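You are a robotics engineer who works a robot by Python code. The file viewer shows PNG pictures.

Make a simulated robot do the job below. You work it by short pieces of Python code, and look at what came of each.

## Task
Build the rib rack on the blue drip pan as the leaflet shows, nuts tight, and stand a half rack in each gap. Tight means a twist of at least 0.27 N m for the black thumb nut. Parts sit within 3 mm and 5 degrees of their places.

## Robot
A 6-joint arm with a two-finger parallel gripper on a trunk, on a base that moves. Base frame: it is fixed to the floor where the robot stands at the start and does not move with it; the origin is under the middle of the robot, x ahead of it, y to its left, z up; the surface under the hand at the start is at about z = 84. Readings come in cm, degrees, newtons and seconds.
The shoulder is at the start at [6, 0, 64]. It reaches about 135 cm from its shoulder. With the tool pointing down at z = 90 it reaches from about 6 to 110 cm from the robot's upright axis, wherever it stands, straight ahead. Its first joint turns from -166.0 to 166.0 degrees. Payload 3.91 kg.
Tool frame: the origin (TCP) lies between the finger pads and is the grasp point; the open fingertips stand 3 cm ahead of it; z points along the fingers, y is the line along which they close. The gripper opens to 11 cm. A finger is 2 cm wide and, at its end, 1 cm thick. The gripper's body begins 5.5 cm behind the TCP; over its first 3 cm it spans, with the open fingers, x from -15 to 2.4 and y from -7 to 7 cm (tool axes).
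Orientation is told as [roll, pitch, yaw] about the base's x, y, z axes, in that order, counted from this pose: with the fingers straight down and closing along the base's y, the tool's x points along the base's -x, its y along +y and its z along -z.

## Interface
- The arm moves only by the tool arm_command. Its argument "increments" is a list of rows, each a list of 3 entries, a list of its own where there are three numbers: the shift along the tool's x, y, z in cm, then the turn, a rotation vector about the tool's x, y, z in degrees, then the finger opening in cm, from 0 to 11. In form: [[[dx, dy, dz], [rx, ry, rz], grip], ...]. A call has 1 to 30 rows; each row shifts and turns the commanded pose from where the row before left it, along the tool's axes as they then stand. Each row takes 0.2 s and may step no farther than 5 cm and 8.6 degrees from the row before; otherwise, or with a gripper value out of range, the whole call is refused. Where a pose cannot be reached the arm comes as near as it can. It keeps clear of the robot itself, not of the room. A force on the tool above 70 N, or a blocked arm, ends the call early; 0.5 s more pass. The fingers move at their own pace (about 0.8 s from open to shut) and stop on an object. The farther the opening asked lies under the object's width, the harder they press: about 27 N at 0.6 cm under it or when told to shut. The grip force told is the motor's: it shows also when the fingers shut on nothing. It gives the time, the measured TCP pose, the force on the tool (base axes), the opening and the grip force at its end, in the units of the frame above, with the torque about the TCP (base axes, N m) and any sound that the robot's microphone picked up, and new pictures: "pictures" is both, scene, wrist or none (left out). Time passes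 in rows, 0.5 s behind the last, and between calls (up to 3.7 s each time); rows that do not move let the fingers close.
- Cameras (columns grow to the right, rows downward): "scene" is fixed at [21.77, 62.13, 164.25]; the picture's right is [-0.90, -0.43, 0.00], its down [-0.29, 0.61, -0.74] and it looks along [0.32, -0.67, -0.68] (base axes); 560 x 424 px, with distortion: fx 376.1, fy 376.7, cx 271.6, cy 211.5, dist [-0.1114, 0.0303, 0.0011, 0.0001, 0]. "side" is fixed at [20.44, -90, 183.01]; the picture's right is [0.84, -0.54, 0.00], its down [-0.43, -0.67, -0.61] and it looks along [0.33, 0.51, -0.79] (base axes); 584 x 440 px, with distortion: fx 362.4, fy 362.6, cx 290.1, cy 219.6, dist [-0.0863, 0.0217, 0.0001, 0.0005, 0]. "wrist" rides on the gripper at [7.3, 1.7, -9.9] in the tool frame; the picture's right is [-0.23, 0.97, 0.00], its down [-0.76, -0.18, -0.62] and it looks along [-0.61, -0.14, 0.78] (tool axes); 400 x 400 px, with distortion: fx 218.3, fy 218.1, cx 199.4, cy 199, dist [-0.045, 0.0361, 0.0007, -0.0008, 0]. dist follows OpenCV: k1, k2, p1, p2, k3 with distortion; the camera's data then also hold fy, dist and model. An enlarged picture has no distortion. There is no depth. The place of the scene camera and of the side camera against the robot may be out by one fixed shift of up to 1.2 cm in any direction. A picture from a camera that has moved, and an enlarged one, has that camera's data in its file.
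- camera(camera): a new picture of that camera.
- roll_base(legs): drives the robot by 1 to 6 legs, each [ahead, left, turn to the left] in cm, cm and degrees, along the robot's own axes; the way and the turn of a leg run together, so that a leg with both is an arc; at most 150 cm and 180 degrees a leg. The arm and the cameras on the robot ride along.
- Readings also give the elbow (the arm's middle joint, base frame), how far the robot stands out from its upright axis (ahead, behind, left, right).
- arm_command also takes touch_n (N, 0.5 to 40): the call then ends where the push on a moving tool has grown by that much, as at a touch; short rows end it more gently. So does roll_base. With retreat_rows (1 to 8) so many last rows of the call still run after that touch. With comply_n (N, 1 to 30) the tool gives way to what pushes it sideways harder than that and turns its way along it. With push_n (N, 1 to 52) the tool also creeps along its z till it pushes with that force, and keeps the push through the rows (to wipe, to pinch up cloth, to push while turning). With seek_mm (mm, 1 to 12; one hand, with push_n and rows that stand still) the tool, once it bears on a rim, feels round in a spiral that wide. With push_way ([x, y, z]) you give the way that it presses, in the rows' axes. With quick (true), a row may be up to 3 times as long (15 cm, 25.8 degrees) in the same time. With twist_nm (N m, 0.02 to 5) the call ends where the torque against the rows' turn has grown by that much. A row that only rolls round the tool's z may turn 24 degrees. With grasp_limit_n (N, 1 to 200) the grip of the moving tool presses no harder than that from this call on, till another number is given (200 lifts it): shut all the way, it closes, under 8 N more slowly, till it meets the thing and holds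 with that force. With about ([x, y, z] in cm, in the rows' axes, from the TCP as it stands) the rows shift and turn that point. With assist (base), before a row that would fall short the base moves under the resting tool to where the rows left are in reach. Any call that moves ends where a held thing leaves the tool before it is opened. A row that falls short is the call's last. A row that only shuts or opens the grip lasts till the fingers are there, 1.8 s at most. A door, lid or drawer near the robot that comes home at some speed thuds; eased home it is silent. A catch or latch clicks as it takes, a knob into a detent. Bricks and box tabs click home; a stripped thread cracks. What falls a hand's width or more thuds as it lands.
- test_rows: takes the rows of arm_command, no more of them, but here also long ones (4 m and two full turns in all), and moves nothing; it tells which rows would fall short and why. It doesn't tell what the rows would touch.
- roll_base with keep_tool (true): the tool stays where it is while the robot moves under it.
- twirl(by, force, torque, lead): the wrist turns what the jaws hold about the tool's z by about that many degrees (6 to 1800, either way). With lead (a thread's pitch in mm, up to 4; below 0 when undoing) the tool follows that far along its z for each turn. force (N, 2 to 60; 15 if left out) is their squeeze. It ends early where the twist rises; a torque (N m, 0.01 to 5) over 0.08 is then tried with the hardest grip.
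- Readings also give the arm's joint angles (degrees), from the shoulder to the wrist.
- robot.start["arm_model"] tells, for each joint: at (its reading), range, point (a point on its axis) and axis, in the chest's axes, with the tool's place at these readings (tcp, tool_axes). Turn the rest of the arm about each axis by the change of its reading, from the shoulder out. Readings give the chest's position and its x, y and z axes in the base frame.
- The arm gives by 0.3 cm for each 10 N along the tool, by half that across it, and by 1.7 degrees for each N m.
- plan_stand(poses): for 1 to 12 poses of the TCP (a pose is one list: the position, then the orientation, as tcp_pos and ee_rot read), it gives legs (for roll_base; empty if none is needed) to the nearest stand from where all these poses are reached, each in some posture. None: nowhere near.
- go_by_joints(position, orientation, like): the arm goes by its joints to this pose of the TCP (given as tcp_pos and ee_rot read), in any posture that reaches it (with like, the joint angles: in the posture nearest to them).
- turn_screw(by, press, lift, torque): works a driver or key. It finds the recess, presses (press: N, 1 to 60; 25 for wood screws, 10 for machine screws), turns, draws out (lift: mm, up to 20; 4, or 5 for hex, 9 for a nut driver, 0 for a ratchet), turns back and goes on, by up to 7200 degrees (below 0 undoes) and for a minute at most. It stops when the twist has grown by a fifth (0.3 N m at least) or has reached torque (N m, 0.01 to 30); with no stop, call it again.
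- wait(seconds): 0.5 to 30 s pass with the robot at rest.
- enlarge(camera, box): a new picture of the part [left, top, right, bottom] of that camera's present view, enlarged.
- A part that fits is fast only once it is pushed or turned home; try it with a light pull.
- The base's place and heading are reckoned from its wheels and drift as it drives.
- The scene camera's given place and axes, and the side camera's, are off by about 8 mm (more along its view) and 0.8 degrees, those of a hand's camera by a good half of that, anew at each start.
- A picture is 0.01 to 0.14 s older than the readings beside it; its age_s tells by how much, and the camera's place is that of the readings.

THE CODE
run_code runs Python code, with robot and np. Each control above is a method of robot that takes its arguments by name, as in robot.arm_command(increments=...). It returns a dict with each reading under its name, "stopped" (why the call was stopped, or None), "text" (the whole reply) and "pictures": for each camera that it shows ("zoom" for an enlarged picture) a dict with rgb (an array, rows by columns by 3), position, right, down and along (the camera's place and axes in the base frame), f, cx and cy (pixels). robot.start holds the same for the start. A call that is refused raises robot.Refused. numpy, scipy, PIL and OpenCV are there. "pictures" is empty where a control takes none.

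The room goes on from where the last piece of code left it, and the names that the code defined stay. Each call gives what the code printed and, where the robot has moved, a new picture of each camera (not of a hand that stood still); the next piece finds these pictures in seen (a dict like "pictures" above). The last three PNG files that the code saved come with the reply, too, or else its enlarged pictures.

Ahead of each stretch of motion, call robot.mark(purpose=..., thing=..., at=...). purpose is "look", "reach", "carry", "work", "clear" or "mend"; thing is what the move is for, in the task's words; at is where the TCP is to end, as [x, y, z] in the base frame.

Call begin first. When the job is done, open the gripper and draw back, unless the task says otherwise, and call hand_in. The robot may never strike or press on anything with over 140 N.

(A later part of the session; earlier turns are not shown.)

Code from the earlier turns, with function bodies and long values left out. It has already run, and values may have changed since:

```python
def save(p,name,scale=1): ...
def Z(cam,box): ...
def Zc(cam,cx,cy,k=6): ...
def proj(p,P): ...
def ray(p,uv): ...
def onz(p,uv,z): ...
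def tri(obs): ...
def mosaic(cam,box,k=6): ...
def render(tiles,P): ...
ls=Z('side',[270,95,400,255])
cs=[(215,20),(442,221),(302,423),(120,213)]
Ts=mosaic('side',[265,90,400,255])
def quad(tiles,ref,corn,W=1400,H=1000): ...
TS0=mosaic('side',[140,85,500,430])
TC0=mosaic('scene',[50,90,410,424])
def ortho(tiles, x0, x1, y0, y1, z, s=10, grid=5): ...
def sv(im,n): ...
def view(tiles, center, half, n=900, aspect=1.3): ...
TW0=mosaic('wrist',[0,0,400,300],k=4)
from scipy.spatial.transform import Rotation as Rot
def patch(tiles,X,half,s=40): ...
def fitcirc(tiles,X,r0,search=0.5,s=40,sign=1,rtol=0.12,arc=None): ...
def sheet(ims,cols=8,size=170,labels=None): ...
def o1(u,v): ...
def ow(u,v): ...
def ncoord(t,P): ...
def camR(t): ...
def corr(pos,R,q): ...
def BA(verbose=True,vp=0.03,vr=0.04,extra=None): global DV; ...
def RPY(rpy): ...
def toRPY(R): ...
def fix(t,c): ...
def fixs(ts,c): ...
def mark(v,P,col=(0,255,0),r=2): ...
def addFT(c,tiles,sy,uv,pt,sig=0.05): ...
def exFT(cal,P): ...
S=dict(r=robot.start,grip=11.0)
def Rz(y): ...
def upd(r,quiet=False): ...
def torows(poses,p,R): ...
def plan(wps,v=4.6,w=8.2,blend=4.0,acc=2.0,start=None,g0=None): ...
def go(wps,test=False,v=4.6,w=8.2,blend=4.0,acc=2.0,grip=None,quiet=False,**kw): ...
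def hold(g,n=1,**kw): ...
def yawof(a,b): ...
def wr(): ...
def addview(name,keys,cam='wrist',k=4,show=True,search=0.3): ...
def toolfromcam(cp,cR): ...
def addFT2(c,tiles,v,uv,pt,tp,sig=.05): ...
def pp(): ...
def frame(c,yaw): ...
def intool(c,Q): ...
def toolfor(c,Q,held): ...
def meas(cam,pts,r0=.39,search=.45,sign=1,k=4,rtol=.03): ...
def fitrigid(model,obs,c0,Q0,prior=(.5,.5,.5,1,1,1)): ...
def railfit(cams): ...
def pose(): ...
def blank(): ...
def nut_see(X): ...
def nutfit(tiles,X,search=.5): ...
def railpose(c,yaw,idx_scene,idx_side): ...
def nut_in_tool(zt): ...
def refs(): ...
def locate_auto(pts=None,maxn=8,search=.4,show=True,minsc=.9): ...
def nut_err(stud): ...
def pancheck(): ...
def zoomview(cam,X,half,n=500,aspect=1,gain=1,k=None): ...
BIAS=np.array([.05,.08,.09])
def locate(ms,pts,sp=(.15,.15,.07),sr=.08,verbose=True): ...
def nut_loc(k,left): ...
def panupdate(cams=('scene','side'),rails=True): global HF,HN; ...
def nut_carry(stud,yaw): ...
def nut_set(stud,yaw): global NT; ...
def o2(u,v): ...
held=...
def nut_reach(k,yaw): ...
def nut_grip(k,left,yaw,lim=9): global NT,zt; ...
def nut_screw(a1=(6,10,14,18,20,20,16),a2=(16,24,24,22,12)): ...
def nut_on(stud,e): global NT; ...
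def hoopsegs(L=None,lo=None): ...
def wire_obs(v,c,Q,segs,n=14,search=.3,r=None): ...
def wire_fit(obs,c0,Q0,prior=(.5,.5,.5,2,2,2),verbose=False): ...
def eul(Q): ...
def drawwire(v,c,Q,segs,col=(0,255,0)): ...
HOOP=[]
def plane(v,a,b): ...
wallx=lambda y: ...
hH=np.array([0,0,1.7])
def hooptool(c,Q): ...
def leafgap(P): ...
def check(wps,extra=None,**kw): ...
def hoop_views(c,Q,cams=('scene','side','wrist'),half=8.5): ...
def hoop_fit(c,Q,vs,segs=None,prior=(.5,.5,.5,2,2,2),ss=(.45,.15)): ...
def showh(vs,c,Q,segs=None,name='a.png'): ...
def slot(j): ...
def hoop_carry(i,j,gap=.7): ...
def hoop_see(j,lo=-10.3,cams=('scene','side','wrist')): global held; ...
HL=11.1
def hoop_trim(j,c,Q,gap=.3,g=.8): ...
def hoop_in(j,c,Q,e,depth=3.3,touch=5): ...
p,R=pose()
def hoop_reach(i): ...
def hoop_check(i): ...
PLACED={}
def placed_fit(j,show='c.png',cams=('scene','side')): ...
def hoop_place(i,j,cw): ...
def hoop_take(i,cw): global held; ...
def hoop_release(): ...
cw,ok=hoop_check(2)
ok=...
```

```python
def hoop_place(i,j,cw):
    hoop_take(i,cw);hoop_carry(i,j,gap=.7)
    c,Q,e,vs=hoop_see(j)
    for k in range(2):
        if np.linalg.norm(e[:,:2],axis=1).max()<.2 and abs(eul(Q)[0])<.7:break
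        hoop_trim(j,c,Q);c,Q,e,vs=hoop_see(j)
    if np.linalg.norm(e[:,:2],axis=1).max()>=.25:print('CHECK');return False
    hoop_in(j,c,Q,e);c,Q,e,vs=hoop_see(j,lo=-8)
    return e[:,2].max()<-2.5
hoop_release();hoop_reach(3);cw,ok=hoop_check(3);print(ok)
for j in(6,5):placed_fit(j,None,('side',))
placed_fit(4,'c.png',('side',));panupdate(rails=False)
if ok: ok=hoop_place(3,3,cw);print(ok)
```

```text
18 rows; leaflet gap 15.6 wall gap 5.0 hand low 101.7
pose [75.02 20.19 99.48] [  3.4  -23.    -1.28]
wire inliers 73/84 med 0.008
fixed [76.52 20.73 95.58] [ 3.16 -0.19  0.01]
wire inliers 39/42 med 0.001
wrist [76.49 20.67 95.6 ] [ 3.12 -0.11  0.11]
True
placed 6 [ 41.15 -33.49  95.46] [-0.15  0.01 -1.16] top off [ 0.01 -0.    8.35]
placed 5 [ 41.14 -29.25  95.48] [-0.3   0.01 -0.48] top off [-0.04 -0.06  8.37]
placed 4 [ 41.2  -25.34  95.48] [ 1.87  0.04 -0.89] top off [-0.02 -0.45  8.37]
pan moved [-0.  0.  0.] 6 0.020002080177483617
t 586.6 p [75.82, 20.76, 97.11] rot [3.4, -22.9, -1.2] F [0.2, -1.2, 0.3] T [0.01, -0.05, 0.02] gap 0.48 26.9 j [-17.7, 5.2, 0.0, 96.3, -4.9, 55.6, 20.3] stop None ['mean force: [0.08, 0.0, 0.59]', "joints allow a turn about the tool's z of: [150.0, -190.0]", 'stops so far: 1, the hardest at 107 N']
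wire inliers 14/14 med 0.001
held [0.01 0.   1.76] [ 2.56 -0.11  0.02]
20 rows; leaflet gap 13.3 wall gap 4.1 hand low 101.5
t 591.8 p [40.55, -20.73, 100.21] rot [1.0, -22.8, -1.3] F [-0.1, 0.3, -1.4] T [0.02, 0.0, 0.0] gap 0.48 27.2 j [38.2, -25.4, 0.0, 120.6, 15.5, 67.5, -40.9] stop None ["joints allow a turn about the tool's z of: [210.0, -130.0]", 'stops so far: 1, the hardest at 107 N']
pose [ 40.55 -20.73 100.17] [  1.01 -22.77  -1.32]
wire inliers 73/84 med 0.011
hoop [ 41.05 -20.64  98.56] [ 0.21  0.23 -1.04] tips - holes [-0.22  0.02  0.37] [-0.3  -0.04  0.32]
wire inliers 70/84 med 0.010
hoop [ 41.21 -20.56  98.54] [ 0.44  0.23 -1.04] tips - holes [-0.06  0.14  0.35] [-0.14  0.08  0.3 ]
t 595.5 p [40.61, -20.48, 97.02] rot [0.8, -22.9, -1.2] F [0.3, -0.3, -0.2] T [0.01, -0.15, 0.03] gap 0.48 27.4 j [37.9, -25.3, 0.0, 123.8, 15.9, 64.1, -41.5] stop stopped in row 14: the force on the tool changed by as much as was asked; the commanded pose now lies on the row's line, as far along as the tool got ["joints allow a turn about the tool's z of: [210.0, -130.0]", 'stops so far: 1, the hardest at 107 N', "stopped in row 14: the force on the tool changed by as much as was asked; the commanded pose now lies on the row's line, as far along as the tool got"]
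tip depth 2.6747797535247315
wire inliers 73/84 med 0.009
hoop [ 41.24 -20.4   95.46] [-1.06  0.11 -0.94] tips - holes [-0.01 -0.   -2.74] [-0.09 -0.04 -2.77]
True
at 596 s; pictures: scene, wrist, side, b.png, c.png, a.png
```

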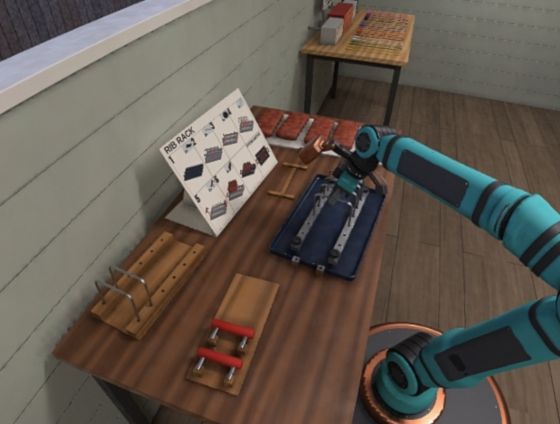

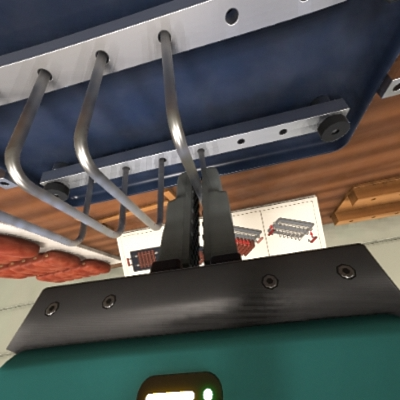

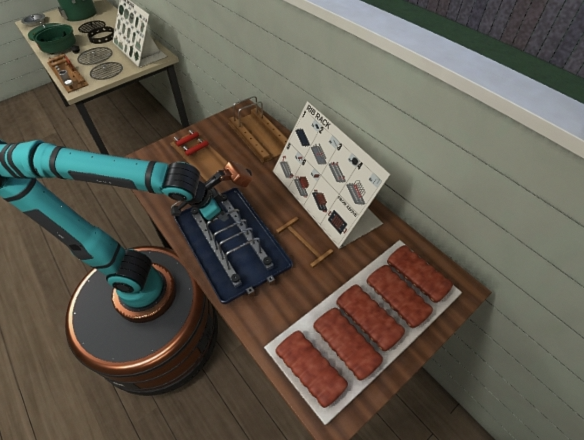

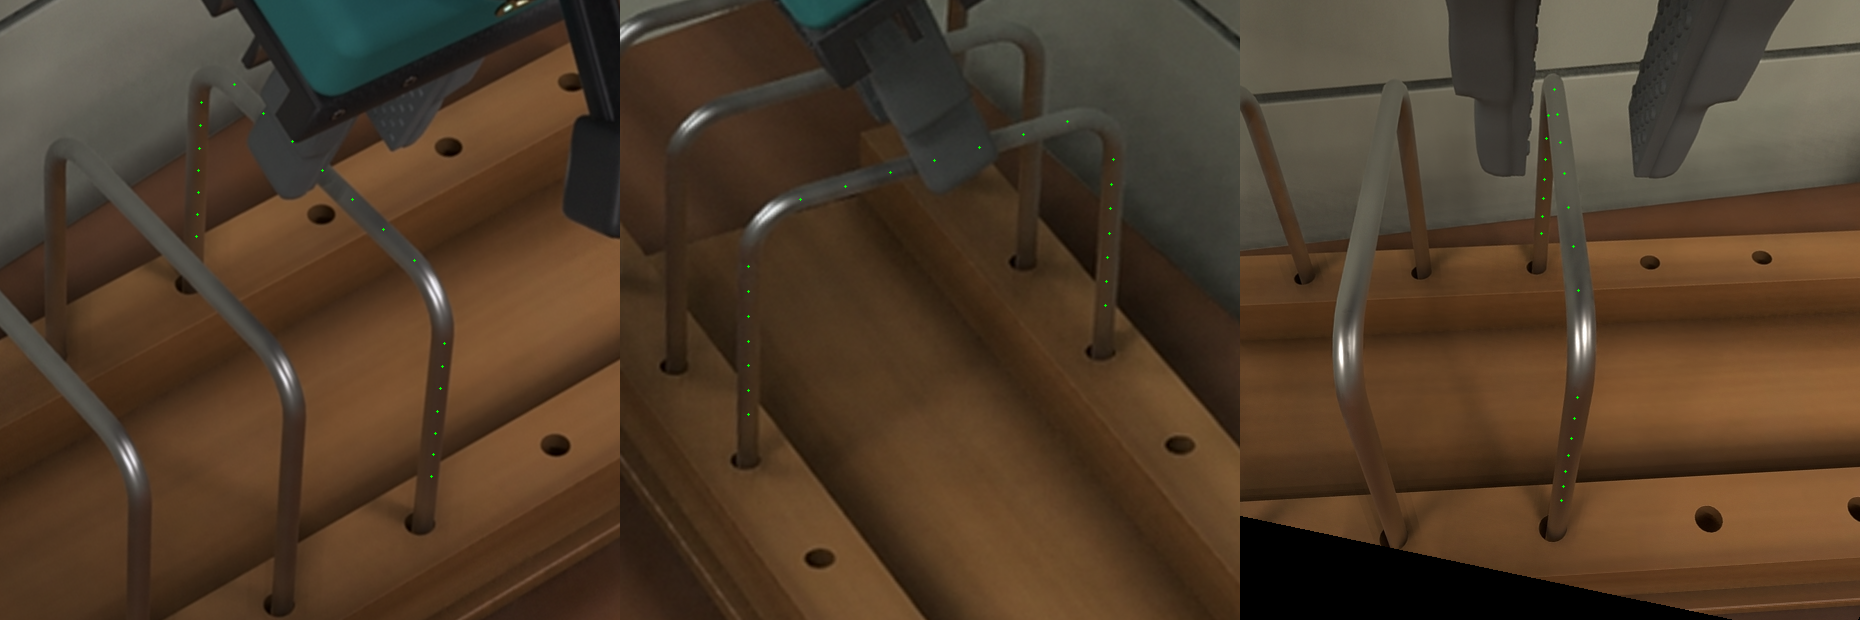

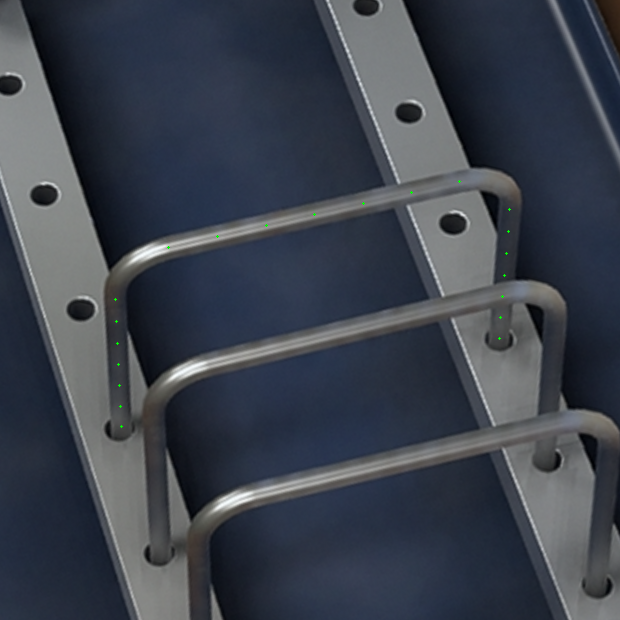

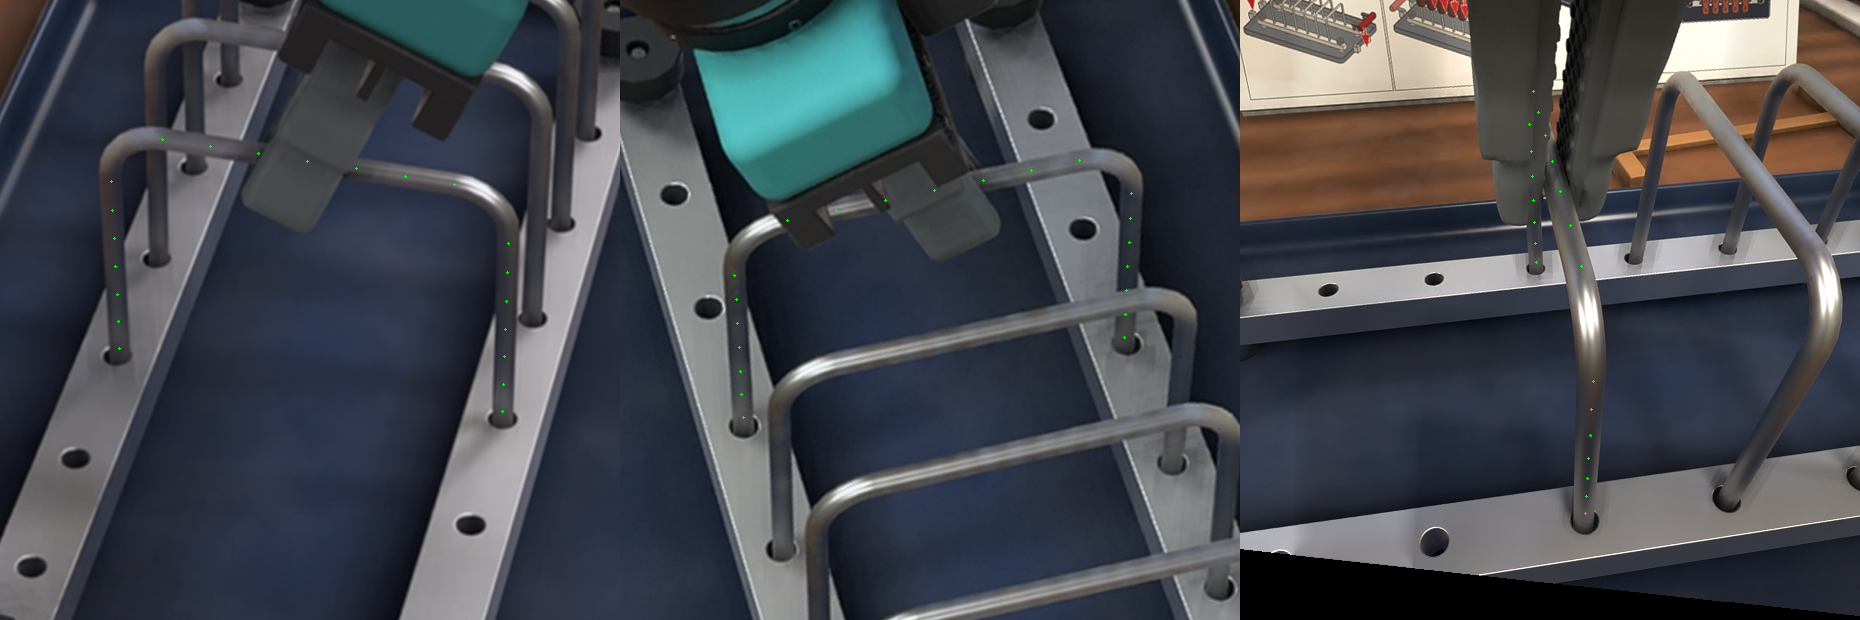

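```python
def hoop_upright(j,c,Q,g=.8):
    p,R=pose();cs_,Qs=slot(j);tip=c+Q@[0,0,-HL];roll=eul(Q)[0]
    dR=Rot.from_rotvec(Qs[:,0]*(-roll*g),degrees=True).as_matrix();d=np.array([0,(cs_[1]-tip[1])*.5,0])
    go([(tip+d+dR@(p-tip),dR@R,0)],v=.2,w=.5,acc=1,quiet=True)
    return hoop_see(j,lo=-8)
c,Q,e,vs=hoop_see(3,lo=-8)
c,Q,e,vs=hoop_upright(3,c,Q)
tsR=fixs(TS0,'side');tcR=fixs(TC0,'scene');twR=fixs(TW0,'wrist')
sv(ortho(tsR,28,95,-88,-52,86.2,16),'b.png')
```

```text
wire inliers 72/84 med 0.010
hoop [ 41.25 -20.4   95.46] [-1.32  0.15 -1.04] tips - holes [-0.   -0.04 -2.73] [-0.09 -0.1  -2.77]
wire inliers 72/84 med 0.010
hoop [ 41.29 -20.49  95.53] [-0.4   0.36 -1.14] tips - holes [ 0.    0.06 -2.64] [-0.08 -0.01 -2.72]
at 597 s; pictures: scene, wrist, side, a.png, b.png
```

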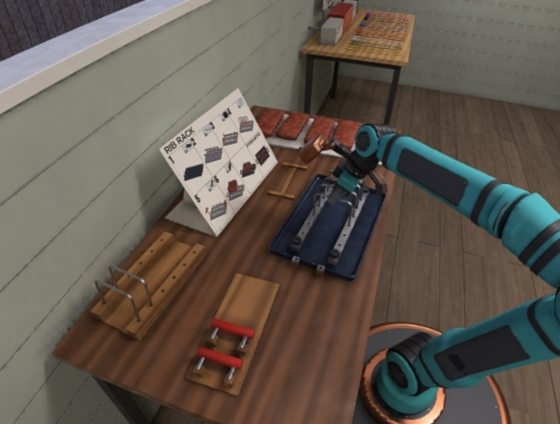

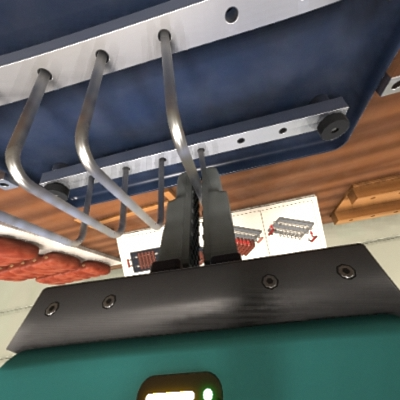

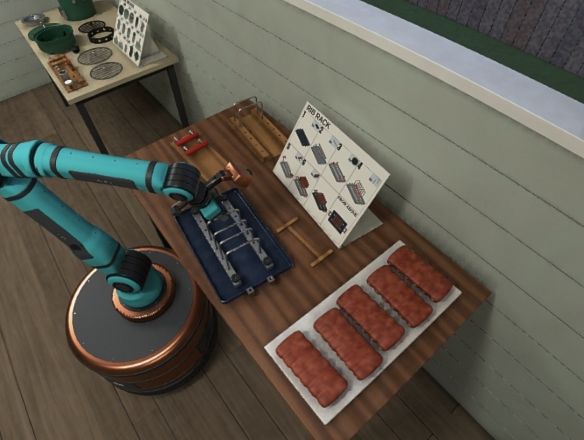

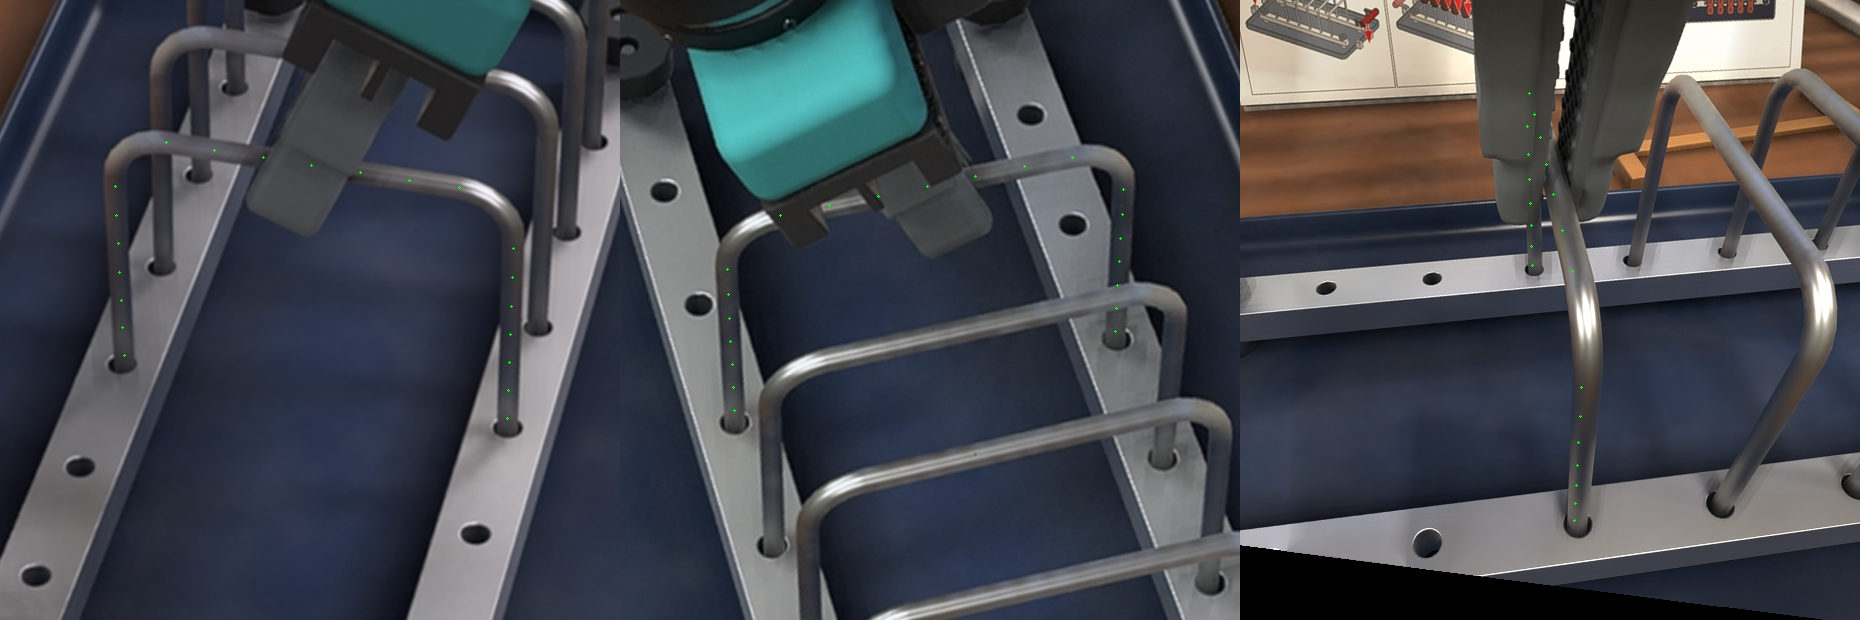

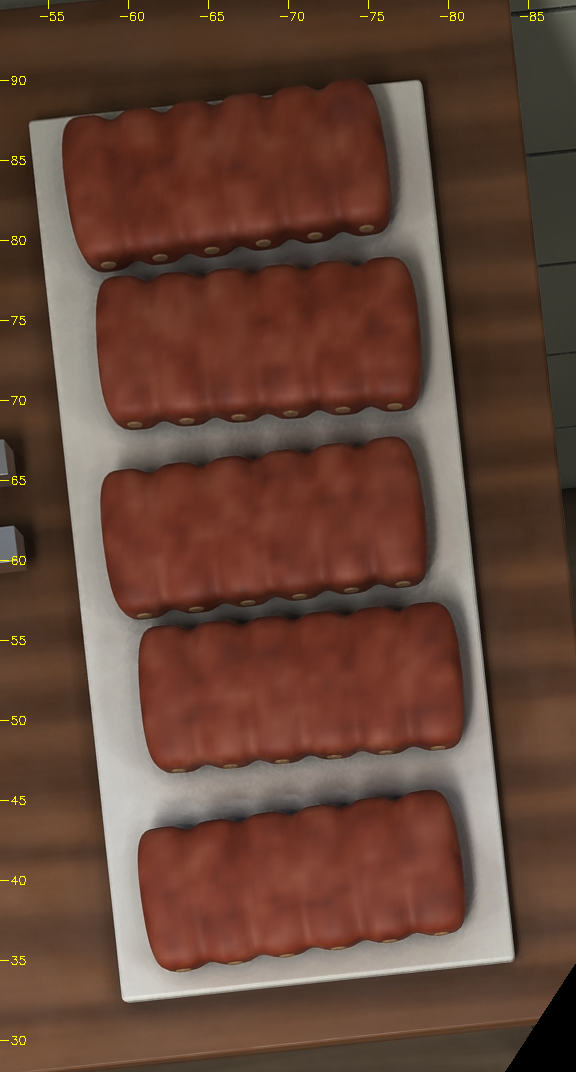

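```python
hoop_release();hoop_reach(4);cw,ok=hoop_check(4);print(ok)
for j in(6,5,4,3):placed_fit(j,None,('side',))
panupdate(rails=False)
if ok: ok=hoop_place(4,2,cw);print(ok)
```

```text
18 rows; leaflet gap 17.6 wall gap 4.5 hand low 101.8
pose [74.87 24.99 99.36] [  3.07 -23.01  -1.27]
wire inliers 72/84 med 0.009
fixed [76.52 25.45 95.59] [ 3.14 -0.24  0.06]
wire inliers 39/42 med 0.003
wrist [76.42 25.21 95.58] [ 3.23 -0.1   0.15]
True
placed 6 [ 41.14 -33.49  95.46] [-0.33  0.   -1.13] top off [ 0.01 -0.01  8.35]
placed 5 [ 41.14 -29.25  95.48] [-0.23  0.01 -0.49] top off [-0.04 -0.06  8.37]
placed 4 [ 41.2  -25.34  95.48] [ 1.84  0.04 -0.86] top off [-0.02 -0.45  8.37]
placed 3 [ 41.3  -20.29  95.48] [-2.34  0.02 -1.06] top off [0.04 0.29 8.37]
pan moved [-0.  0.  0.] 6 0.020126427973174543
t 604.1 p [75.74, 25.46, 96.95] rot [3.2, -23.3, -1.4] F [0.7, 1.3, 0.3] T [-0.02, 0.02, 0.01] gap 0.47 27.0 j [-21.8, 6.5, 0.0, 94.9, -7.3, 55.8, 25.4] stop None ['mean force: [0.31, -0.05, 0.53]', "joints allow a turn about the tool's z of: [140.0, -190.0]", 'stops so far: 1, the hardest at 107 N']
wire inliers 14/14 med 0.002
held [-0.1   0.    1.59] [ 2.38 -0.08 -0.06]
20 rows; leaflet gap 14.9 wall gap 3.7 hand low 101.3
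t 609.2 p [40.55, -16.39, 100.17] rot [0.9, -23.0, -1.0] F [0.2, 0.0, -0.7] T [0.01, 0.02, -0.02] gap 0.47 26.8 j [32.2, -28.0, 0.0, 122.1, 13.7, 66.9, -34.8] stop None ["joints allow a turn about the tool's z of: [200.0, -130.0]", 'stops so far: 1, the hardest at 107 N']
pose [ 40.52 -16.4  100.2 ] [  0.88 -23.03  -0.9 ]
wire inliers 74/84 med 0.009
hoop [ 41.24 -16.37  98.83] [ 0.3   0.28 -0.59] tips - holes [-0.09 -0.05  0.65] [-0.15 -0.01  0.59]
t 612.7 p [40.72, -16.39, 97.01] rot [0.9, -23.2, -0.9] F [-0.4, -0.2, -0.4] T [-0.02, -0.06, -0.05] gap 0.47 26.6 j [32.2, -27.9, 0.0, 125.6, 14.1, 63.4, -35.7] stop stopped in row 15: the force on the tool changed by as much as was asked; the commanded pose now lies on the row's line, as far along as the tool got ["joints allow a turn about the tool's z of: [200.0, -130.0]", 'stops so far: 1, the hardest at 107 N', "stopped in row 15: the force on the tool changed by as much as was asked; the commanded pose now lies on the row's line, as far along as the tool got"]
tip depth 2.6239916080659498
wire inliers 77/84 med 0.009
hoop [ 41.32 -16.28  95.47] [ 0.22  0.28 -0.66] tips - holes [-0.01  0.03 -2.72] [-0.07  0.05 -2.78]
True
at 613 s; pictures: scene, wrist, side, b.png, a.png
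```

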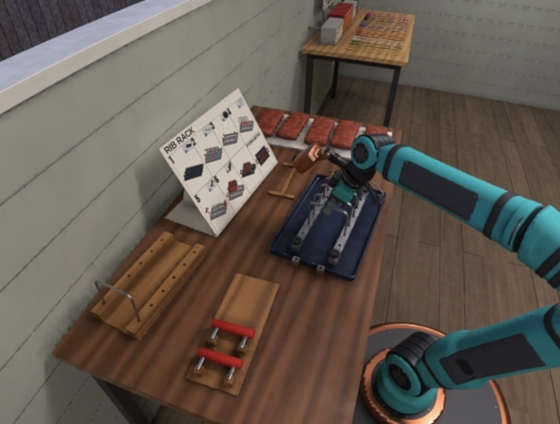

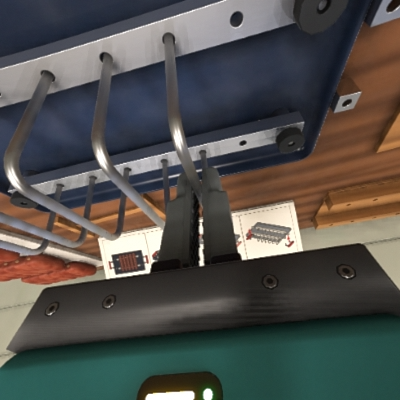

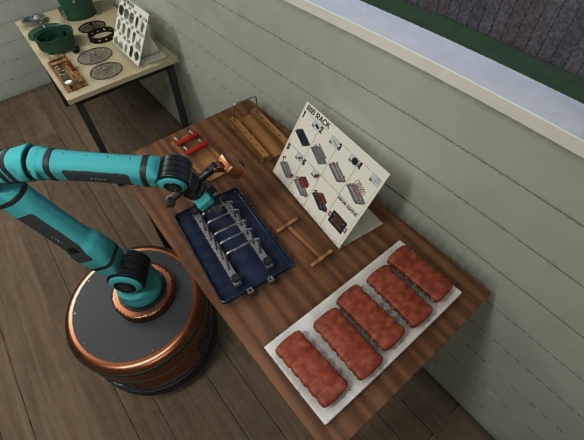

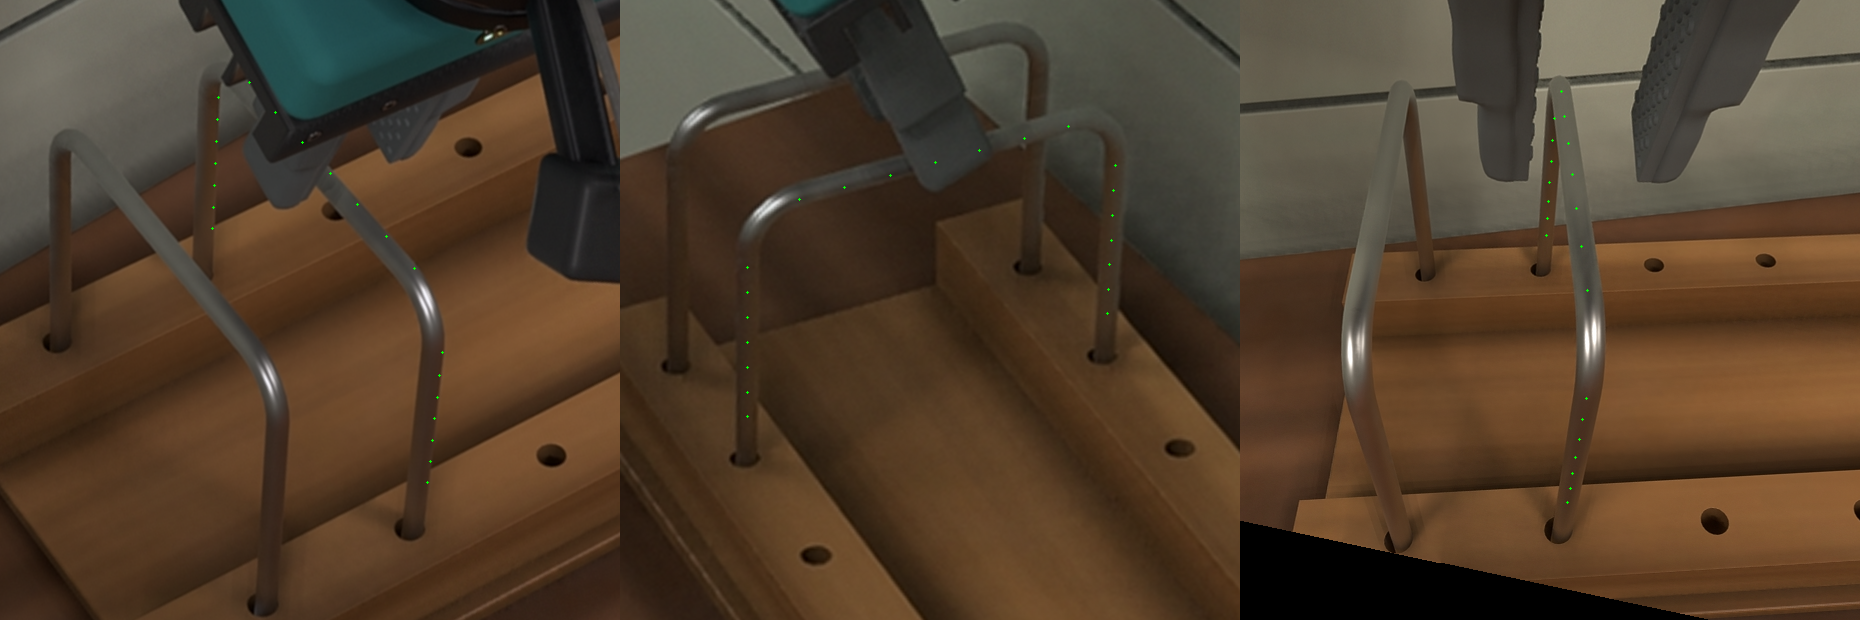

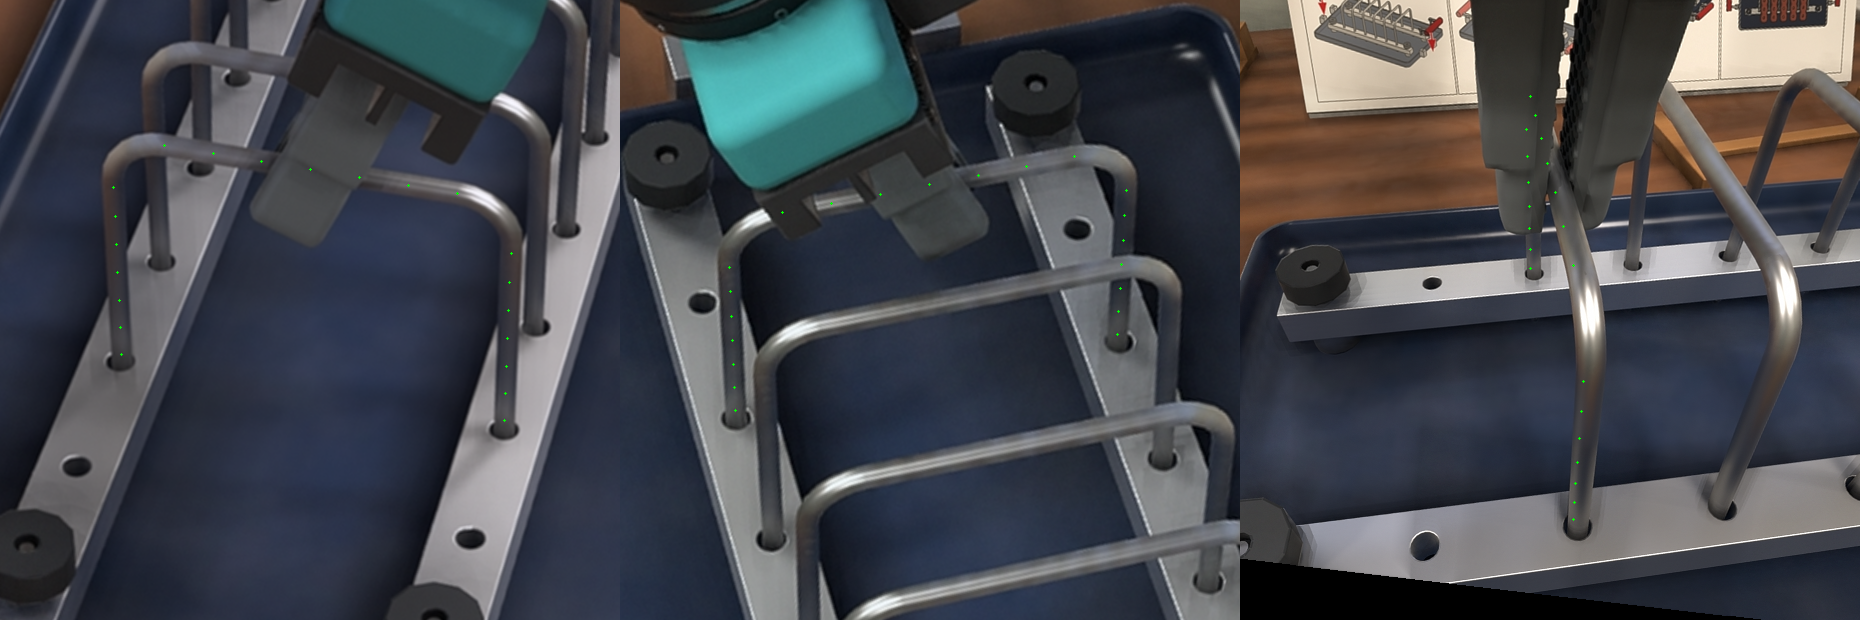

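```python
hoop_release();hoop_reach(5);cw,ok=hoop_check(5);print(ok)
for j in(3,2):placed_fit(j,None,('side',))
panupdate(rails=False)
if ok: ok=hoop_place(5,1,cw);print(ok)
```

```text
18 rows; leaflet gap 19.7 wall gap 4.1 hand low 101.6
pose [74.85 29.99 99.05] [  3.01 -22.89  -1.33]
wire inliers 66/84 med 0.010
fixed [76.53 30.18 95.57] [ 3.13 -0.12  0.02]
wire inliers 40/42 med 0.007
wrist [76.49 30.1  95.58] [ 3.25 -0.11  0.12]
True
placed 3 [ 41.3  -20.3   95.48] [-2.37  0.02 -1.05] top off [0.04 0.29 8.37]
placed 2 [ 41.26 -16.73  95.48] [ 1.74  0.04 -0.74] top off [-0.05 -0.44  8.37]
pan moved [-0.  0. -0.] 6 0.019295712143108545
t 619.9 p [75.8, 29.98, 97.16] rot [3.1, -23.2, -1.4] F [1.1, -0.6, 1.2] T [-0.03, 0.1, 0.07] gap 0.48 27.5 j [-25.3, 8.4, 0.0, 92.4, -8.8, 57.1, 29.4] stop None ['mean force: [0.13, -0.23, 0.41]', "joints allow a turn about the tool's z of: [140.0, -200.0]", 'stops so far: 1, the hardest at 107 N']
wire inliers 14/14 med 0.001
held [0.05 0.   1.76] [ 3.5  -0.1  -0.12]
20 rows; leaflet gap 16.5 wall gap 3.1 hand low 101.5
t 625.1 p [40.78, -11.98, 100.42] rot [-0.5, -22.7, -0.4] F [0.1, 0.5, -0.6] T [0.0, 0.0, 0.01] gap 0.48 26.4 j [23.7, -30.1, 0.0, 123.1, 9.1, 66.0, -25.3] stop None ["joints allow a turn about the tool's z of: [190.0, -140.0]", 'stops so far: 1, the hardest at 107 N']
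pose [ 40.77 -11.93 100.4 ] [ -0.46 -22.69  -0.41]
wire inliers 74/84 med 0.010
hoop [ 41.28 -11.86  98.75] [ 0.33  0.39 -0.71] tips - holes [-0.13  0.18  0.58] [-0.17  0.19  0.5 ]
wire inliers 75/84 med 0.010
hoop [ 41.45 -11.95  98.61] [ 0.6   0.33 -0.68] tips - holes [0.06 0.14 0.43] [0.02 0.16 0.36]
t 629.2 p [40.77, -12.09, 97.09] rot [-0.5, -23.1, -0.5] F [-0.3, -0.4, -1.0] T [0.01, 0.0, 0.03] gap 0.48 27.1 j [24.1, -30.0, 0.0, 126.5, 9.7, 62.3, -26.5] stop stopped in row 14: the force on the tool changed by as much as was asked; the commanded pose now lies on the row's line, as far along as the tool got ["joints allow a turn about the tool's z of: [190.0, -140.0]", 'stops so far: 1, the hardest at 107 N', "stopped in row 14: the force on the tool changed by as much as was asked; the commanded pose now lies on the row's line, as far along as the tool got"]
tip depth 2.6424597491919712
wire inliers 75/84 med 0.007
hoop [ 41.43 -12.08  95.46] [ 0.55  0.02 -0.74] tips - holes [ 0.1   0.01 -2.75] [ 0.06  0.01 -2.76]
True
at 629 s; pictures: scene, wrist, side, b.png, a.png
```

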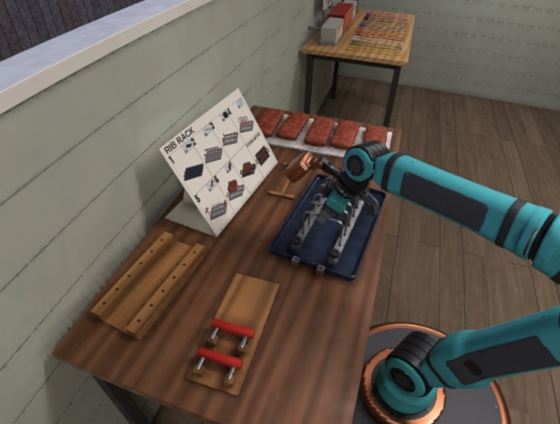

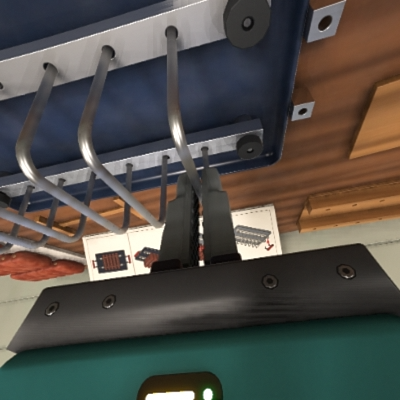

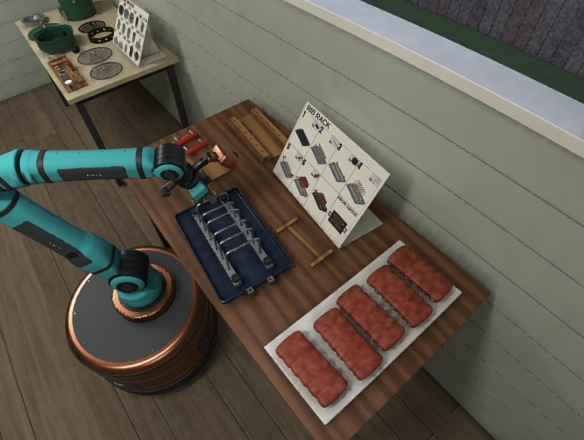

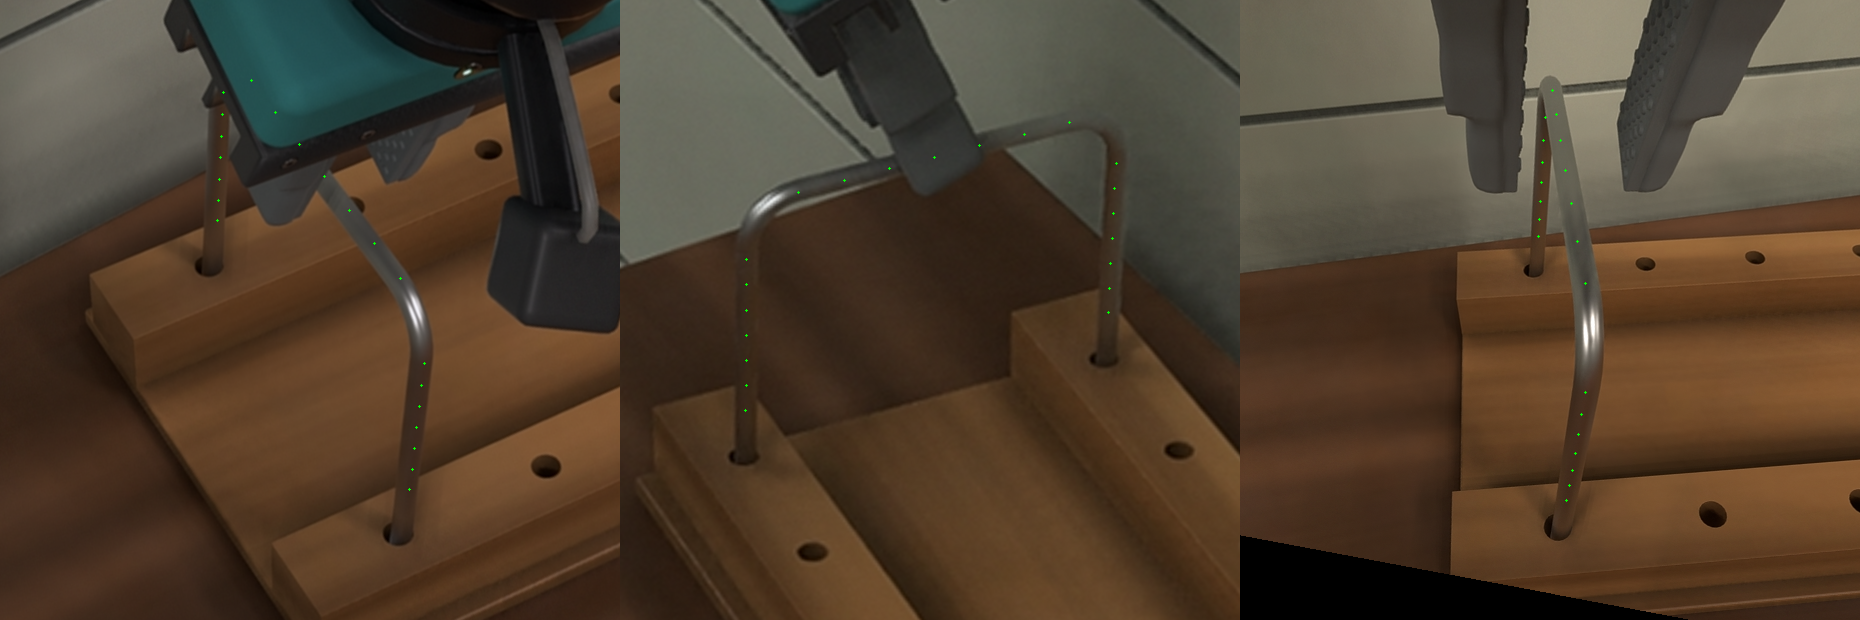

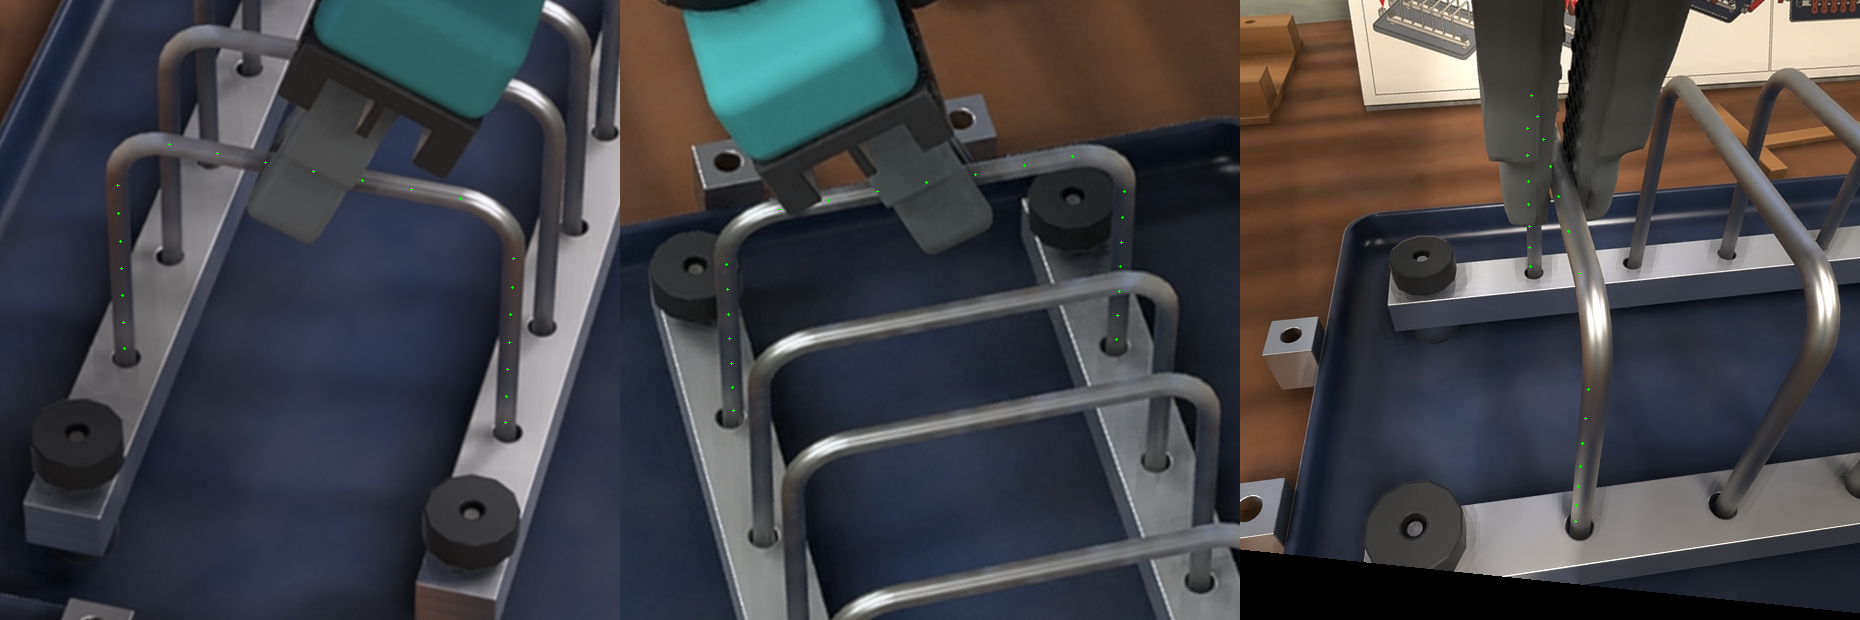

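```python
tcN=fixs(mosaic('scene',[180,305,275,400]),'scene')
vc=view(tcN,[50,28,86.5],8,n=800,aspect=1.25);vs=view(fixs(TS0,'side'),[50,28,86.5],8,n=800,aspect=1.25)
sv(vc['rgb'],'a.png');sv(vs['rgb'],'b.png')
q_=quad(Ts,ls,cs,2800,2000);sv(np.hstack([q_[1090:1700,50:720],q_[1250:1860,1400:2070],q_[1300:1910,2060:2730]]),'c.png')
```

```text
at 629 s; pictures: a.png, b.png
```

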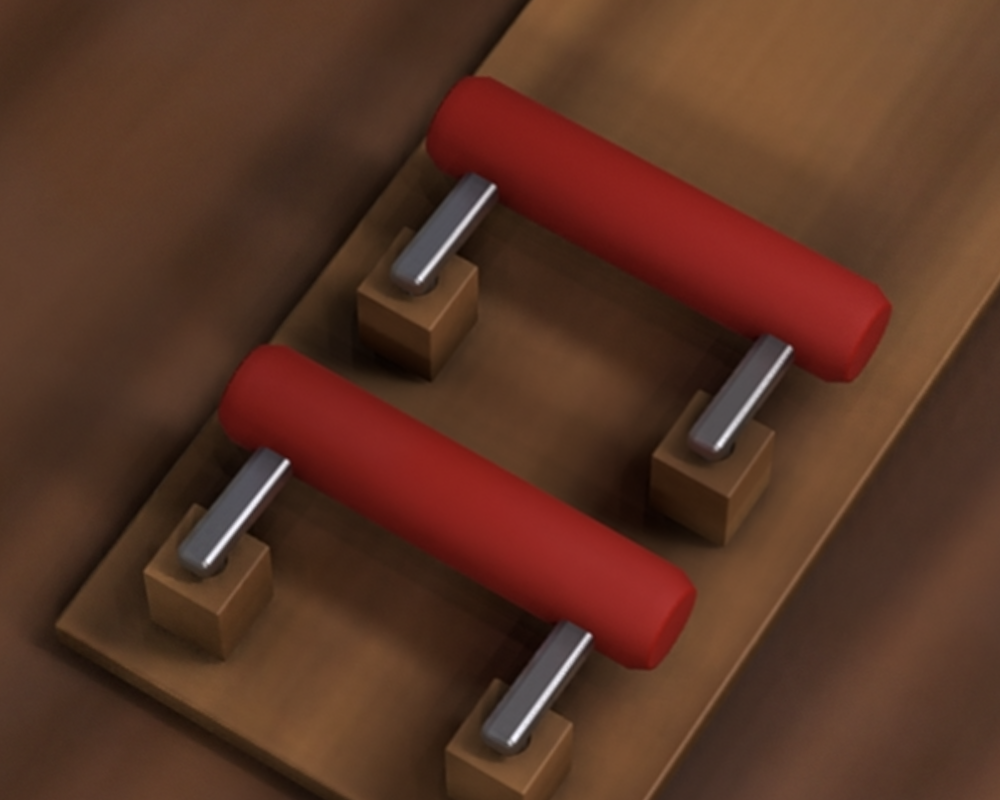

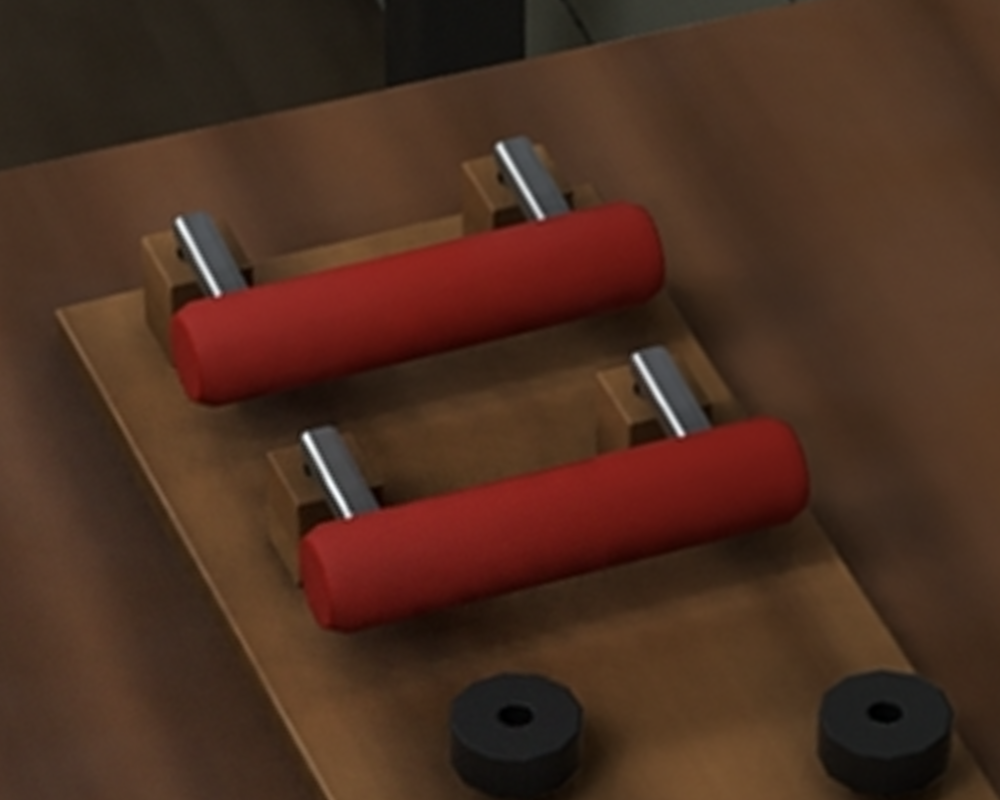

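```python
for nm,a,b in (('h0 far arm end',(408,270),(648,357)),('h0 near arm end',(705,437),(319,436)),('h1 far',(196,552),(513,147)),('h1 near',(500,730),(192,222)),
 ('blk h0 near corner',(650,458),(268,452)),('blk h0 far corner',(430,321),(597,373)),('blk h0 near corner2',(725,487),(268,452)),('h0 near endface',(868,340),(318,583)),('h1 near endface',(673,625),(189,358))):print(nm,tri([(vc,a),(vs,b)]))
AL=3.6
def bar_seg():return [(np.array([-4.2,0,0]),np.array([4.2,0,0]))]
def arm_segs():return [(np.array([x,1.4,0]),np.array([x,AL-.1,0])) for x in(-3.5,3.5)]
def handle_obs(v,c,Q,s):return wire_obs(v,c,Q,bar_seg(),n=20,search=s,r=1.0)+wire_obs(v,c,Q,arm_segs(),n=10,search=s,r=.35)
def handle_fit(c,Q,vs,prior=(.5,.5,.5,3,2,2),ss=(.45,.25,.12),extra=None):
    for s in ss:c,Q=wire_fit(sum([handle_obs(v,c,Q,s)+(extra(v,c,Q,s) if extra else []) for v in vs],[]),c,Q,prior,verbose=s==ss[-1])
    return c,Q
HD=[];v1=dict(vc,rgb=vc['rgb'].copy());v2=dict(vs,rgb=vs['rgb'].copy())
for c in([50.3,23.1,86.8],[49.4,30.6,86.8]):
    c,Q=handle_fit(np.array(c),Rot.from_euler('z',7,degrees=True).as_matrix(),[vc,vs],ss=(.7,.4,.2,.1));HD.append((c,Q));print(c,eul(Q))
    for v in(v1,v2):
        drawwire(v,c,Q,bar_seg()+arm_segs());mark(v,[c+Q@[x,AL,z] for x in(-3.5,3.5) for z in(0,-.4)],(255,255,0),2)
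sv(np.hstack([v1['rgb'],v2['rgb']]),'a.png')
q_=quad(Ts,ls,cs,2800,2000);sv(np.hstack([q_[1290:1900,50:720],q_[1250:1860,1400:2070],q_[1300:1910,2060:2730]]),'b.png')
```

```text
h0 far arm end (array([52.91, 27.37, 87.56]), [0.03596209438527199, 0.03596209438528608])
h0 near arm end (array([45.99, 26.47, 87.54]), [0.027517563263275376, 0.027517563263274793])
h1 far (array([51.94, 34.8 , 87.55]), [0.01883844927604191, 0.01883844927605448])
h1 near (array([45.  , 33.88, 87.53]), [0.03313164960852934, 0.03313164960852783])
blk h0 near corner (array([45.89, 27.32, 86.89]), [0.8255359736158646, 0.8255359736158471])
blk h0 far corner (array([51.99, 27.76, 87.04]), [0.056823525564500384, 0.05682352556452084])
blk h0 near corner2 (array([45.09, 26.86, 87.03]), [0.08181791258999335, 0.08181791258996111])
h0 near endface (array([45.04, 22.49, 87.18]), [0.01336909350001099, 0.013369093499988109])
h1 near endface (array([44.04, 29.92, 87.2 ]), [0.02577635628146353, 0.025776356281468123])
wire inliers 63/80 med 0.010
[49.97 23.14 87.23] [ 5.2  -0.02  7.66]
wire inliers 71/80 med 0.001
[48.98 30.57 87.26] [ 4.   -0.14  7.43]
at 629 s; pictures: a.png
```

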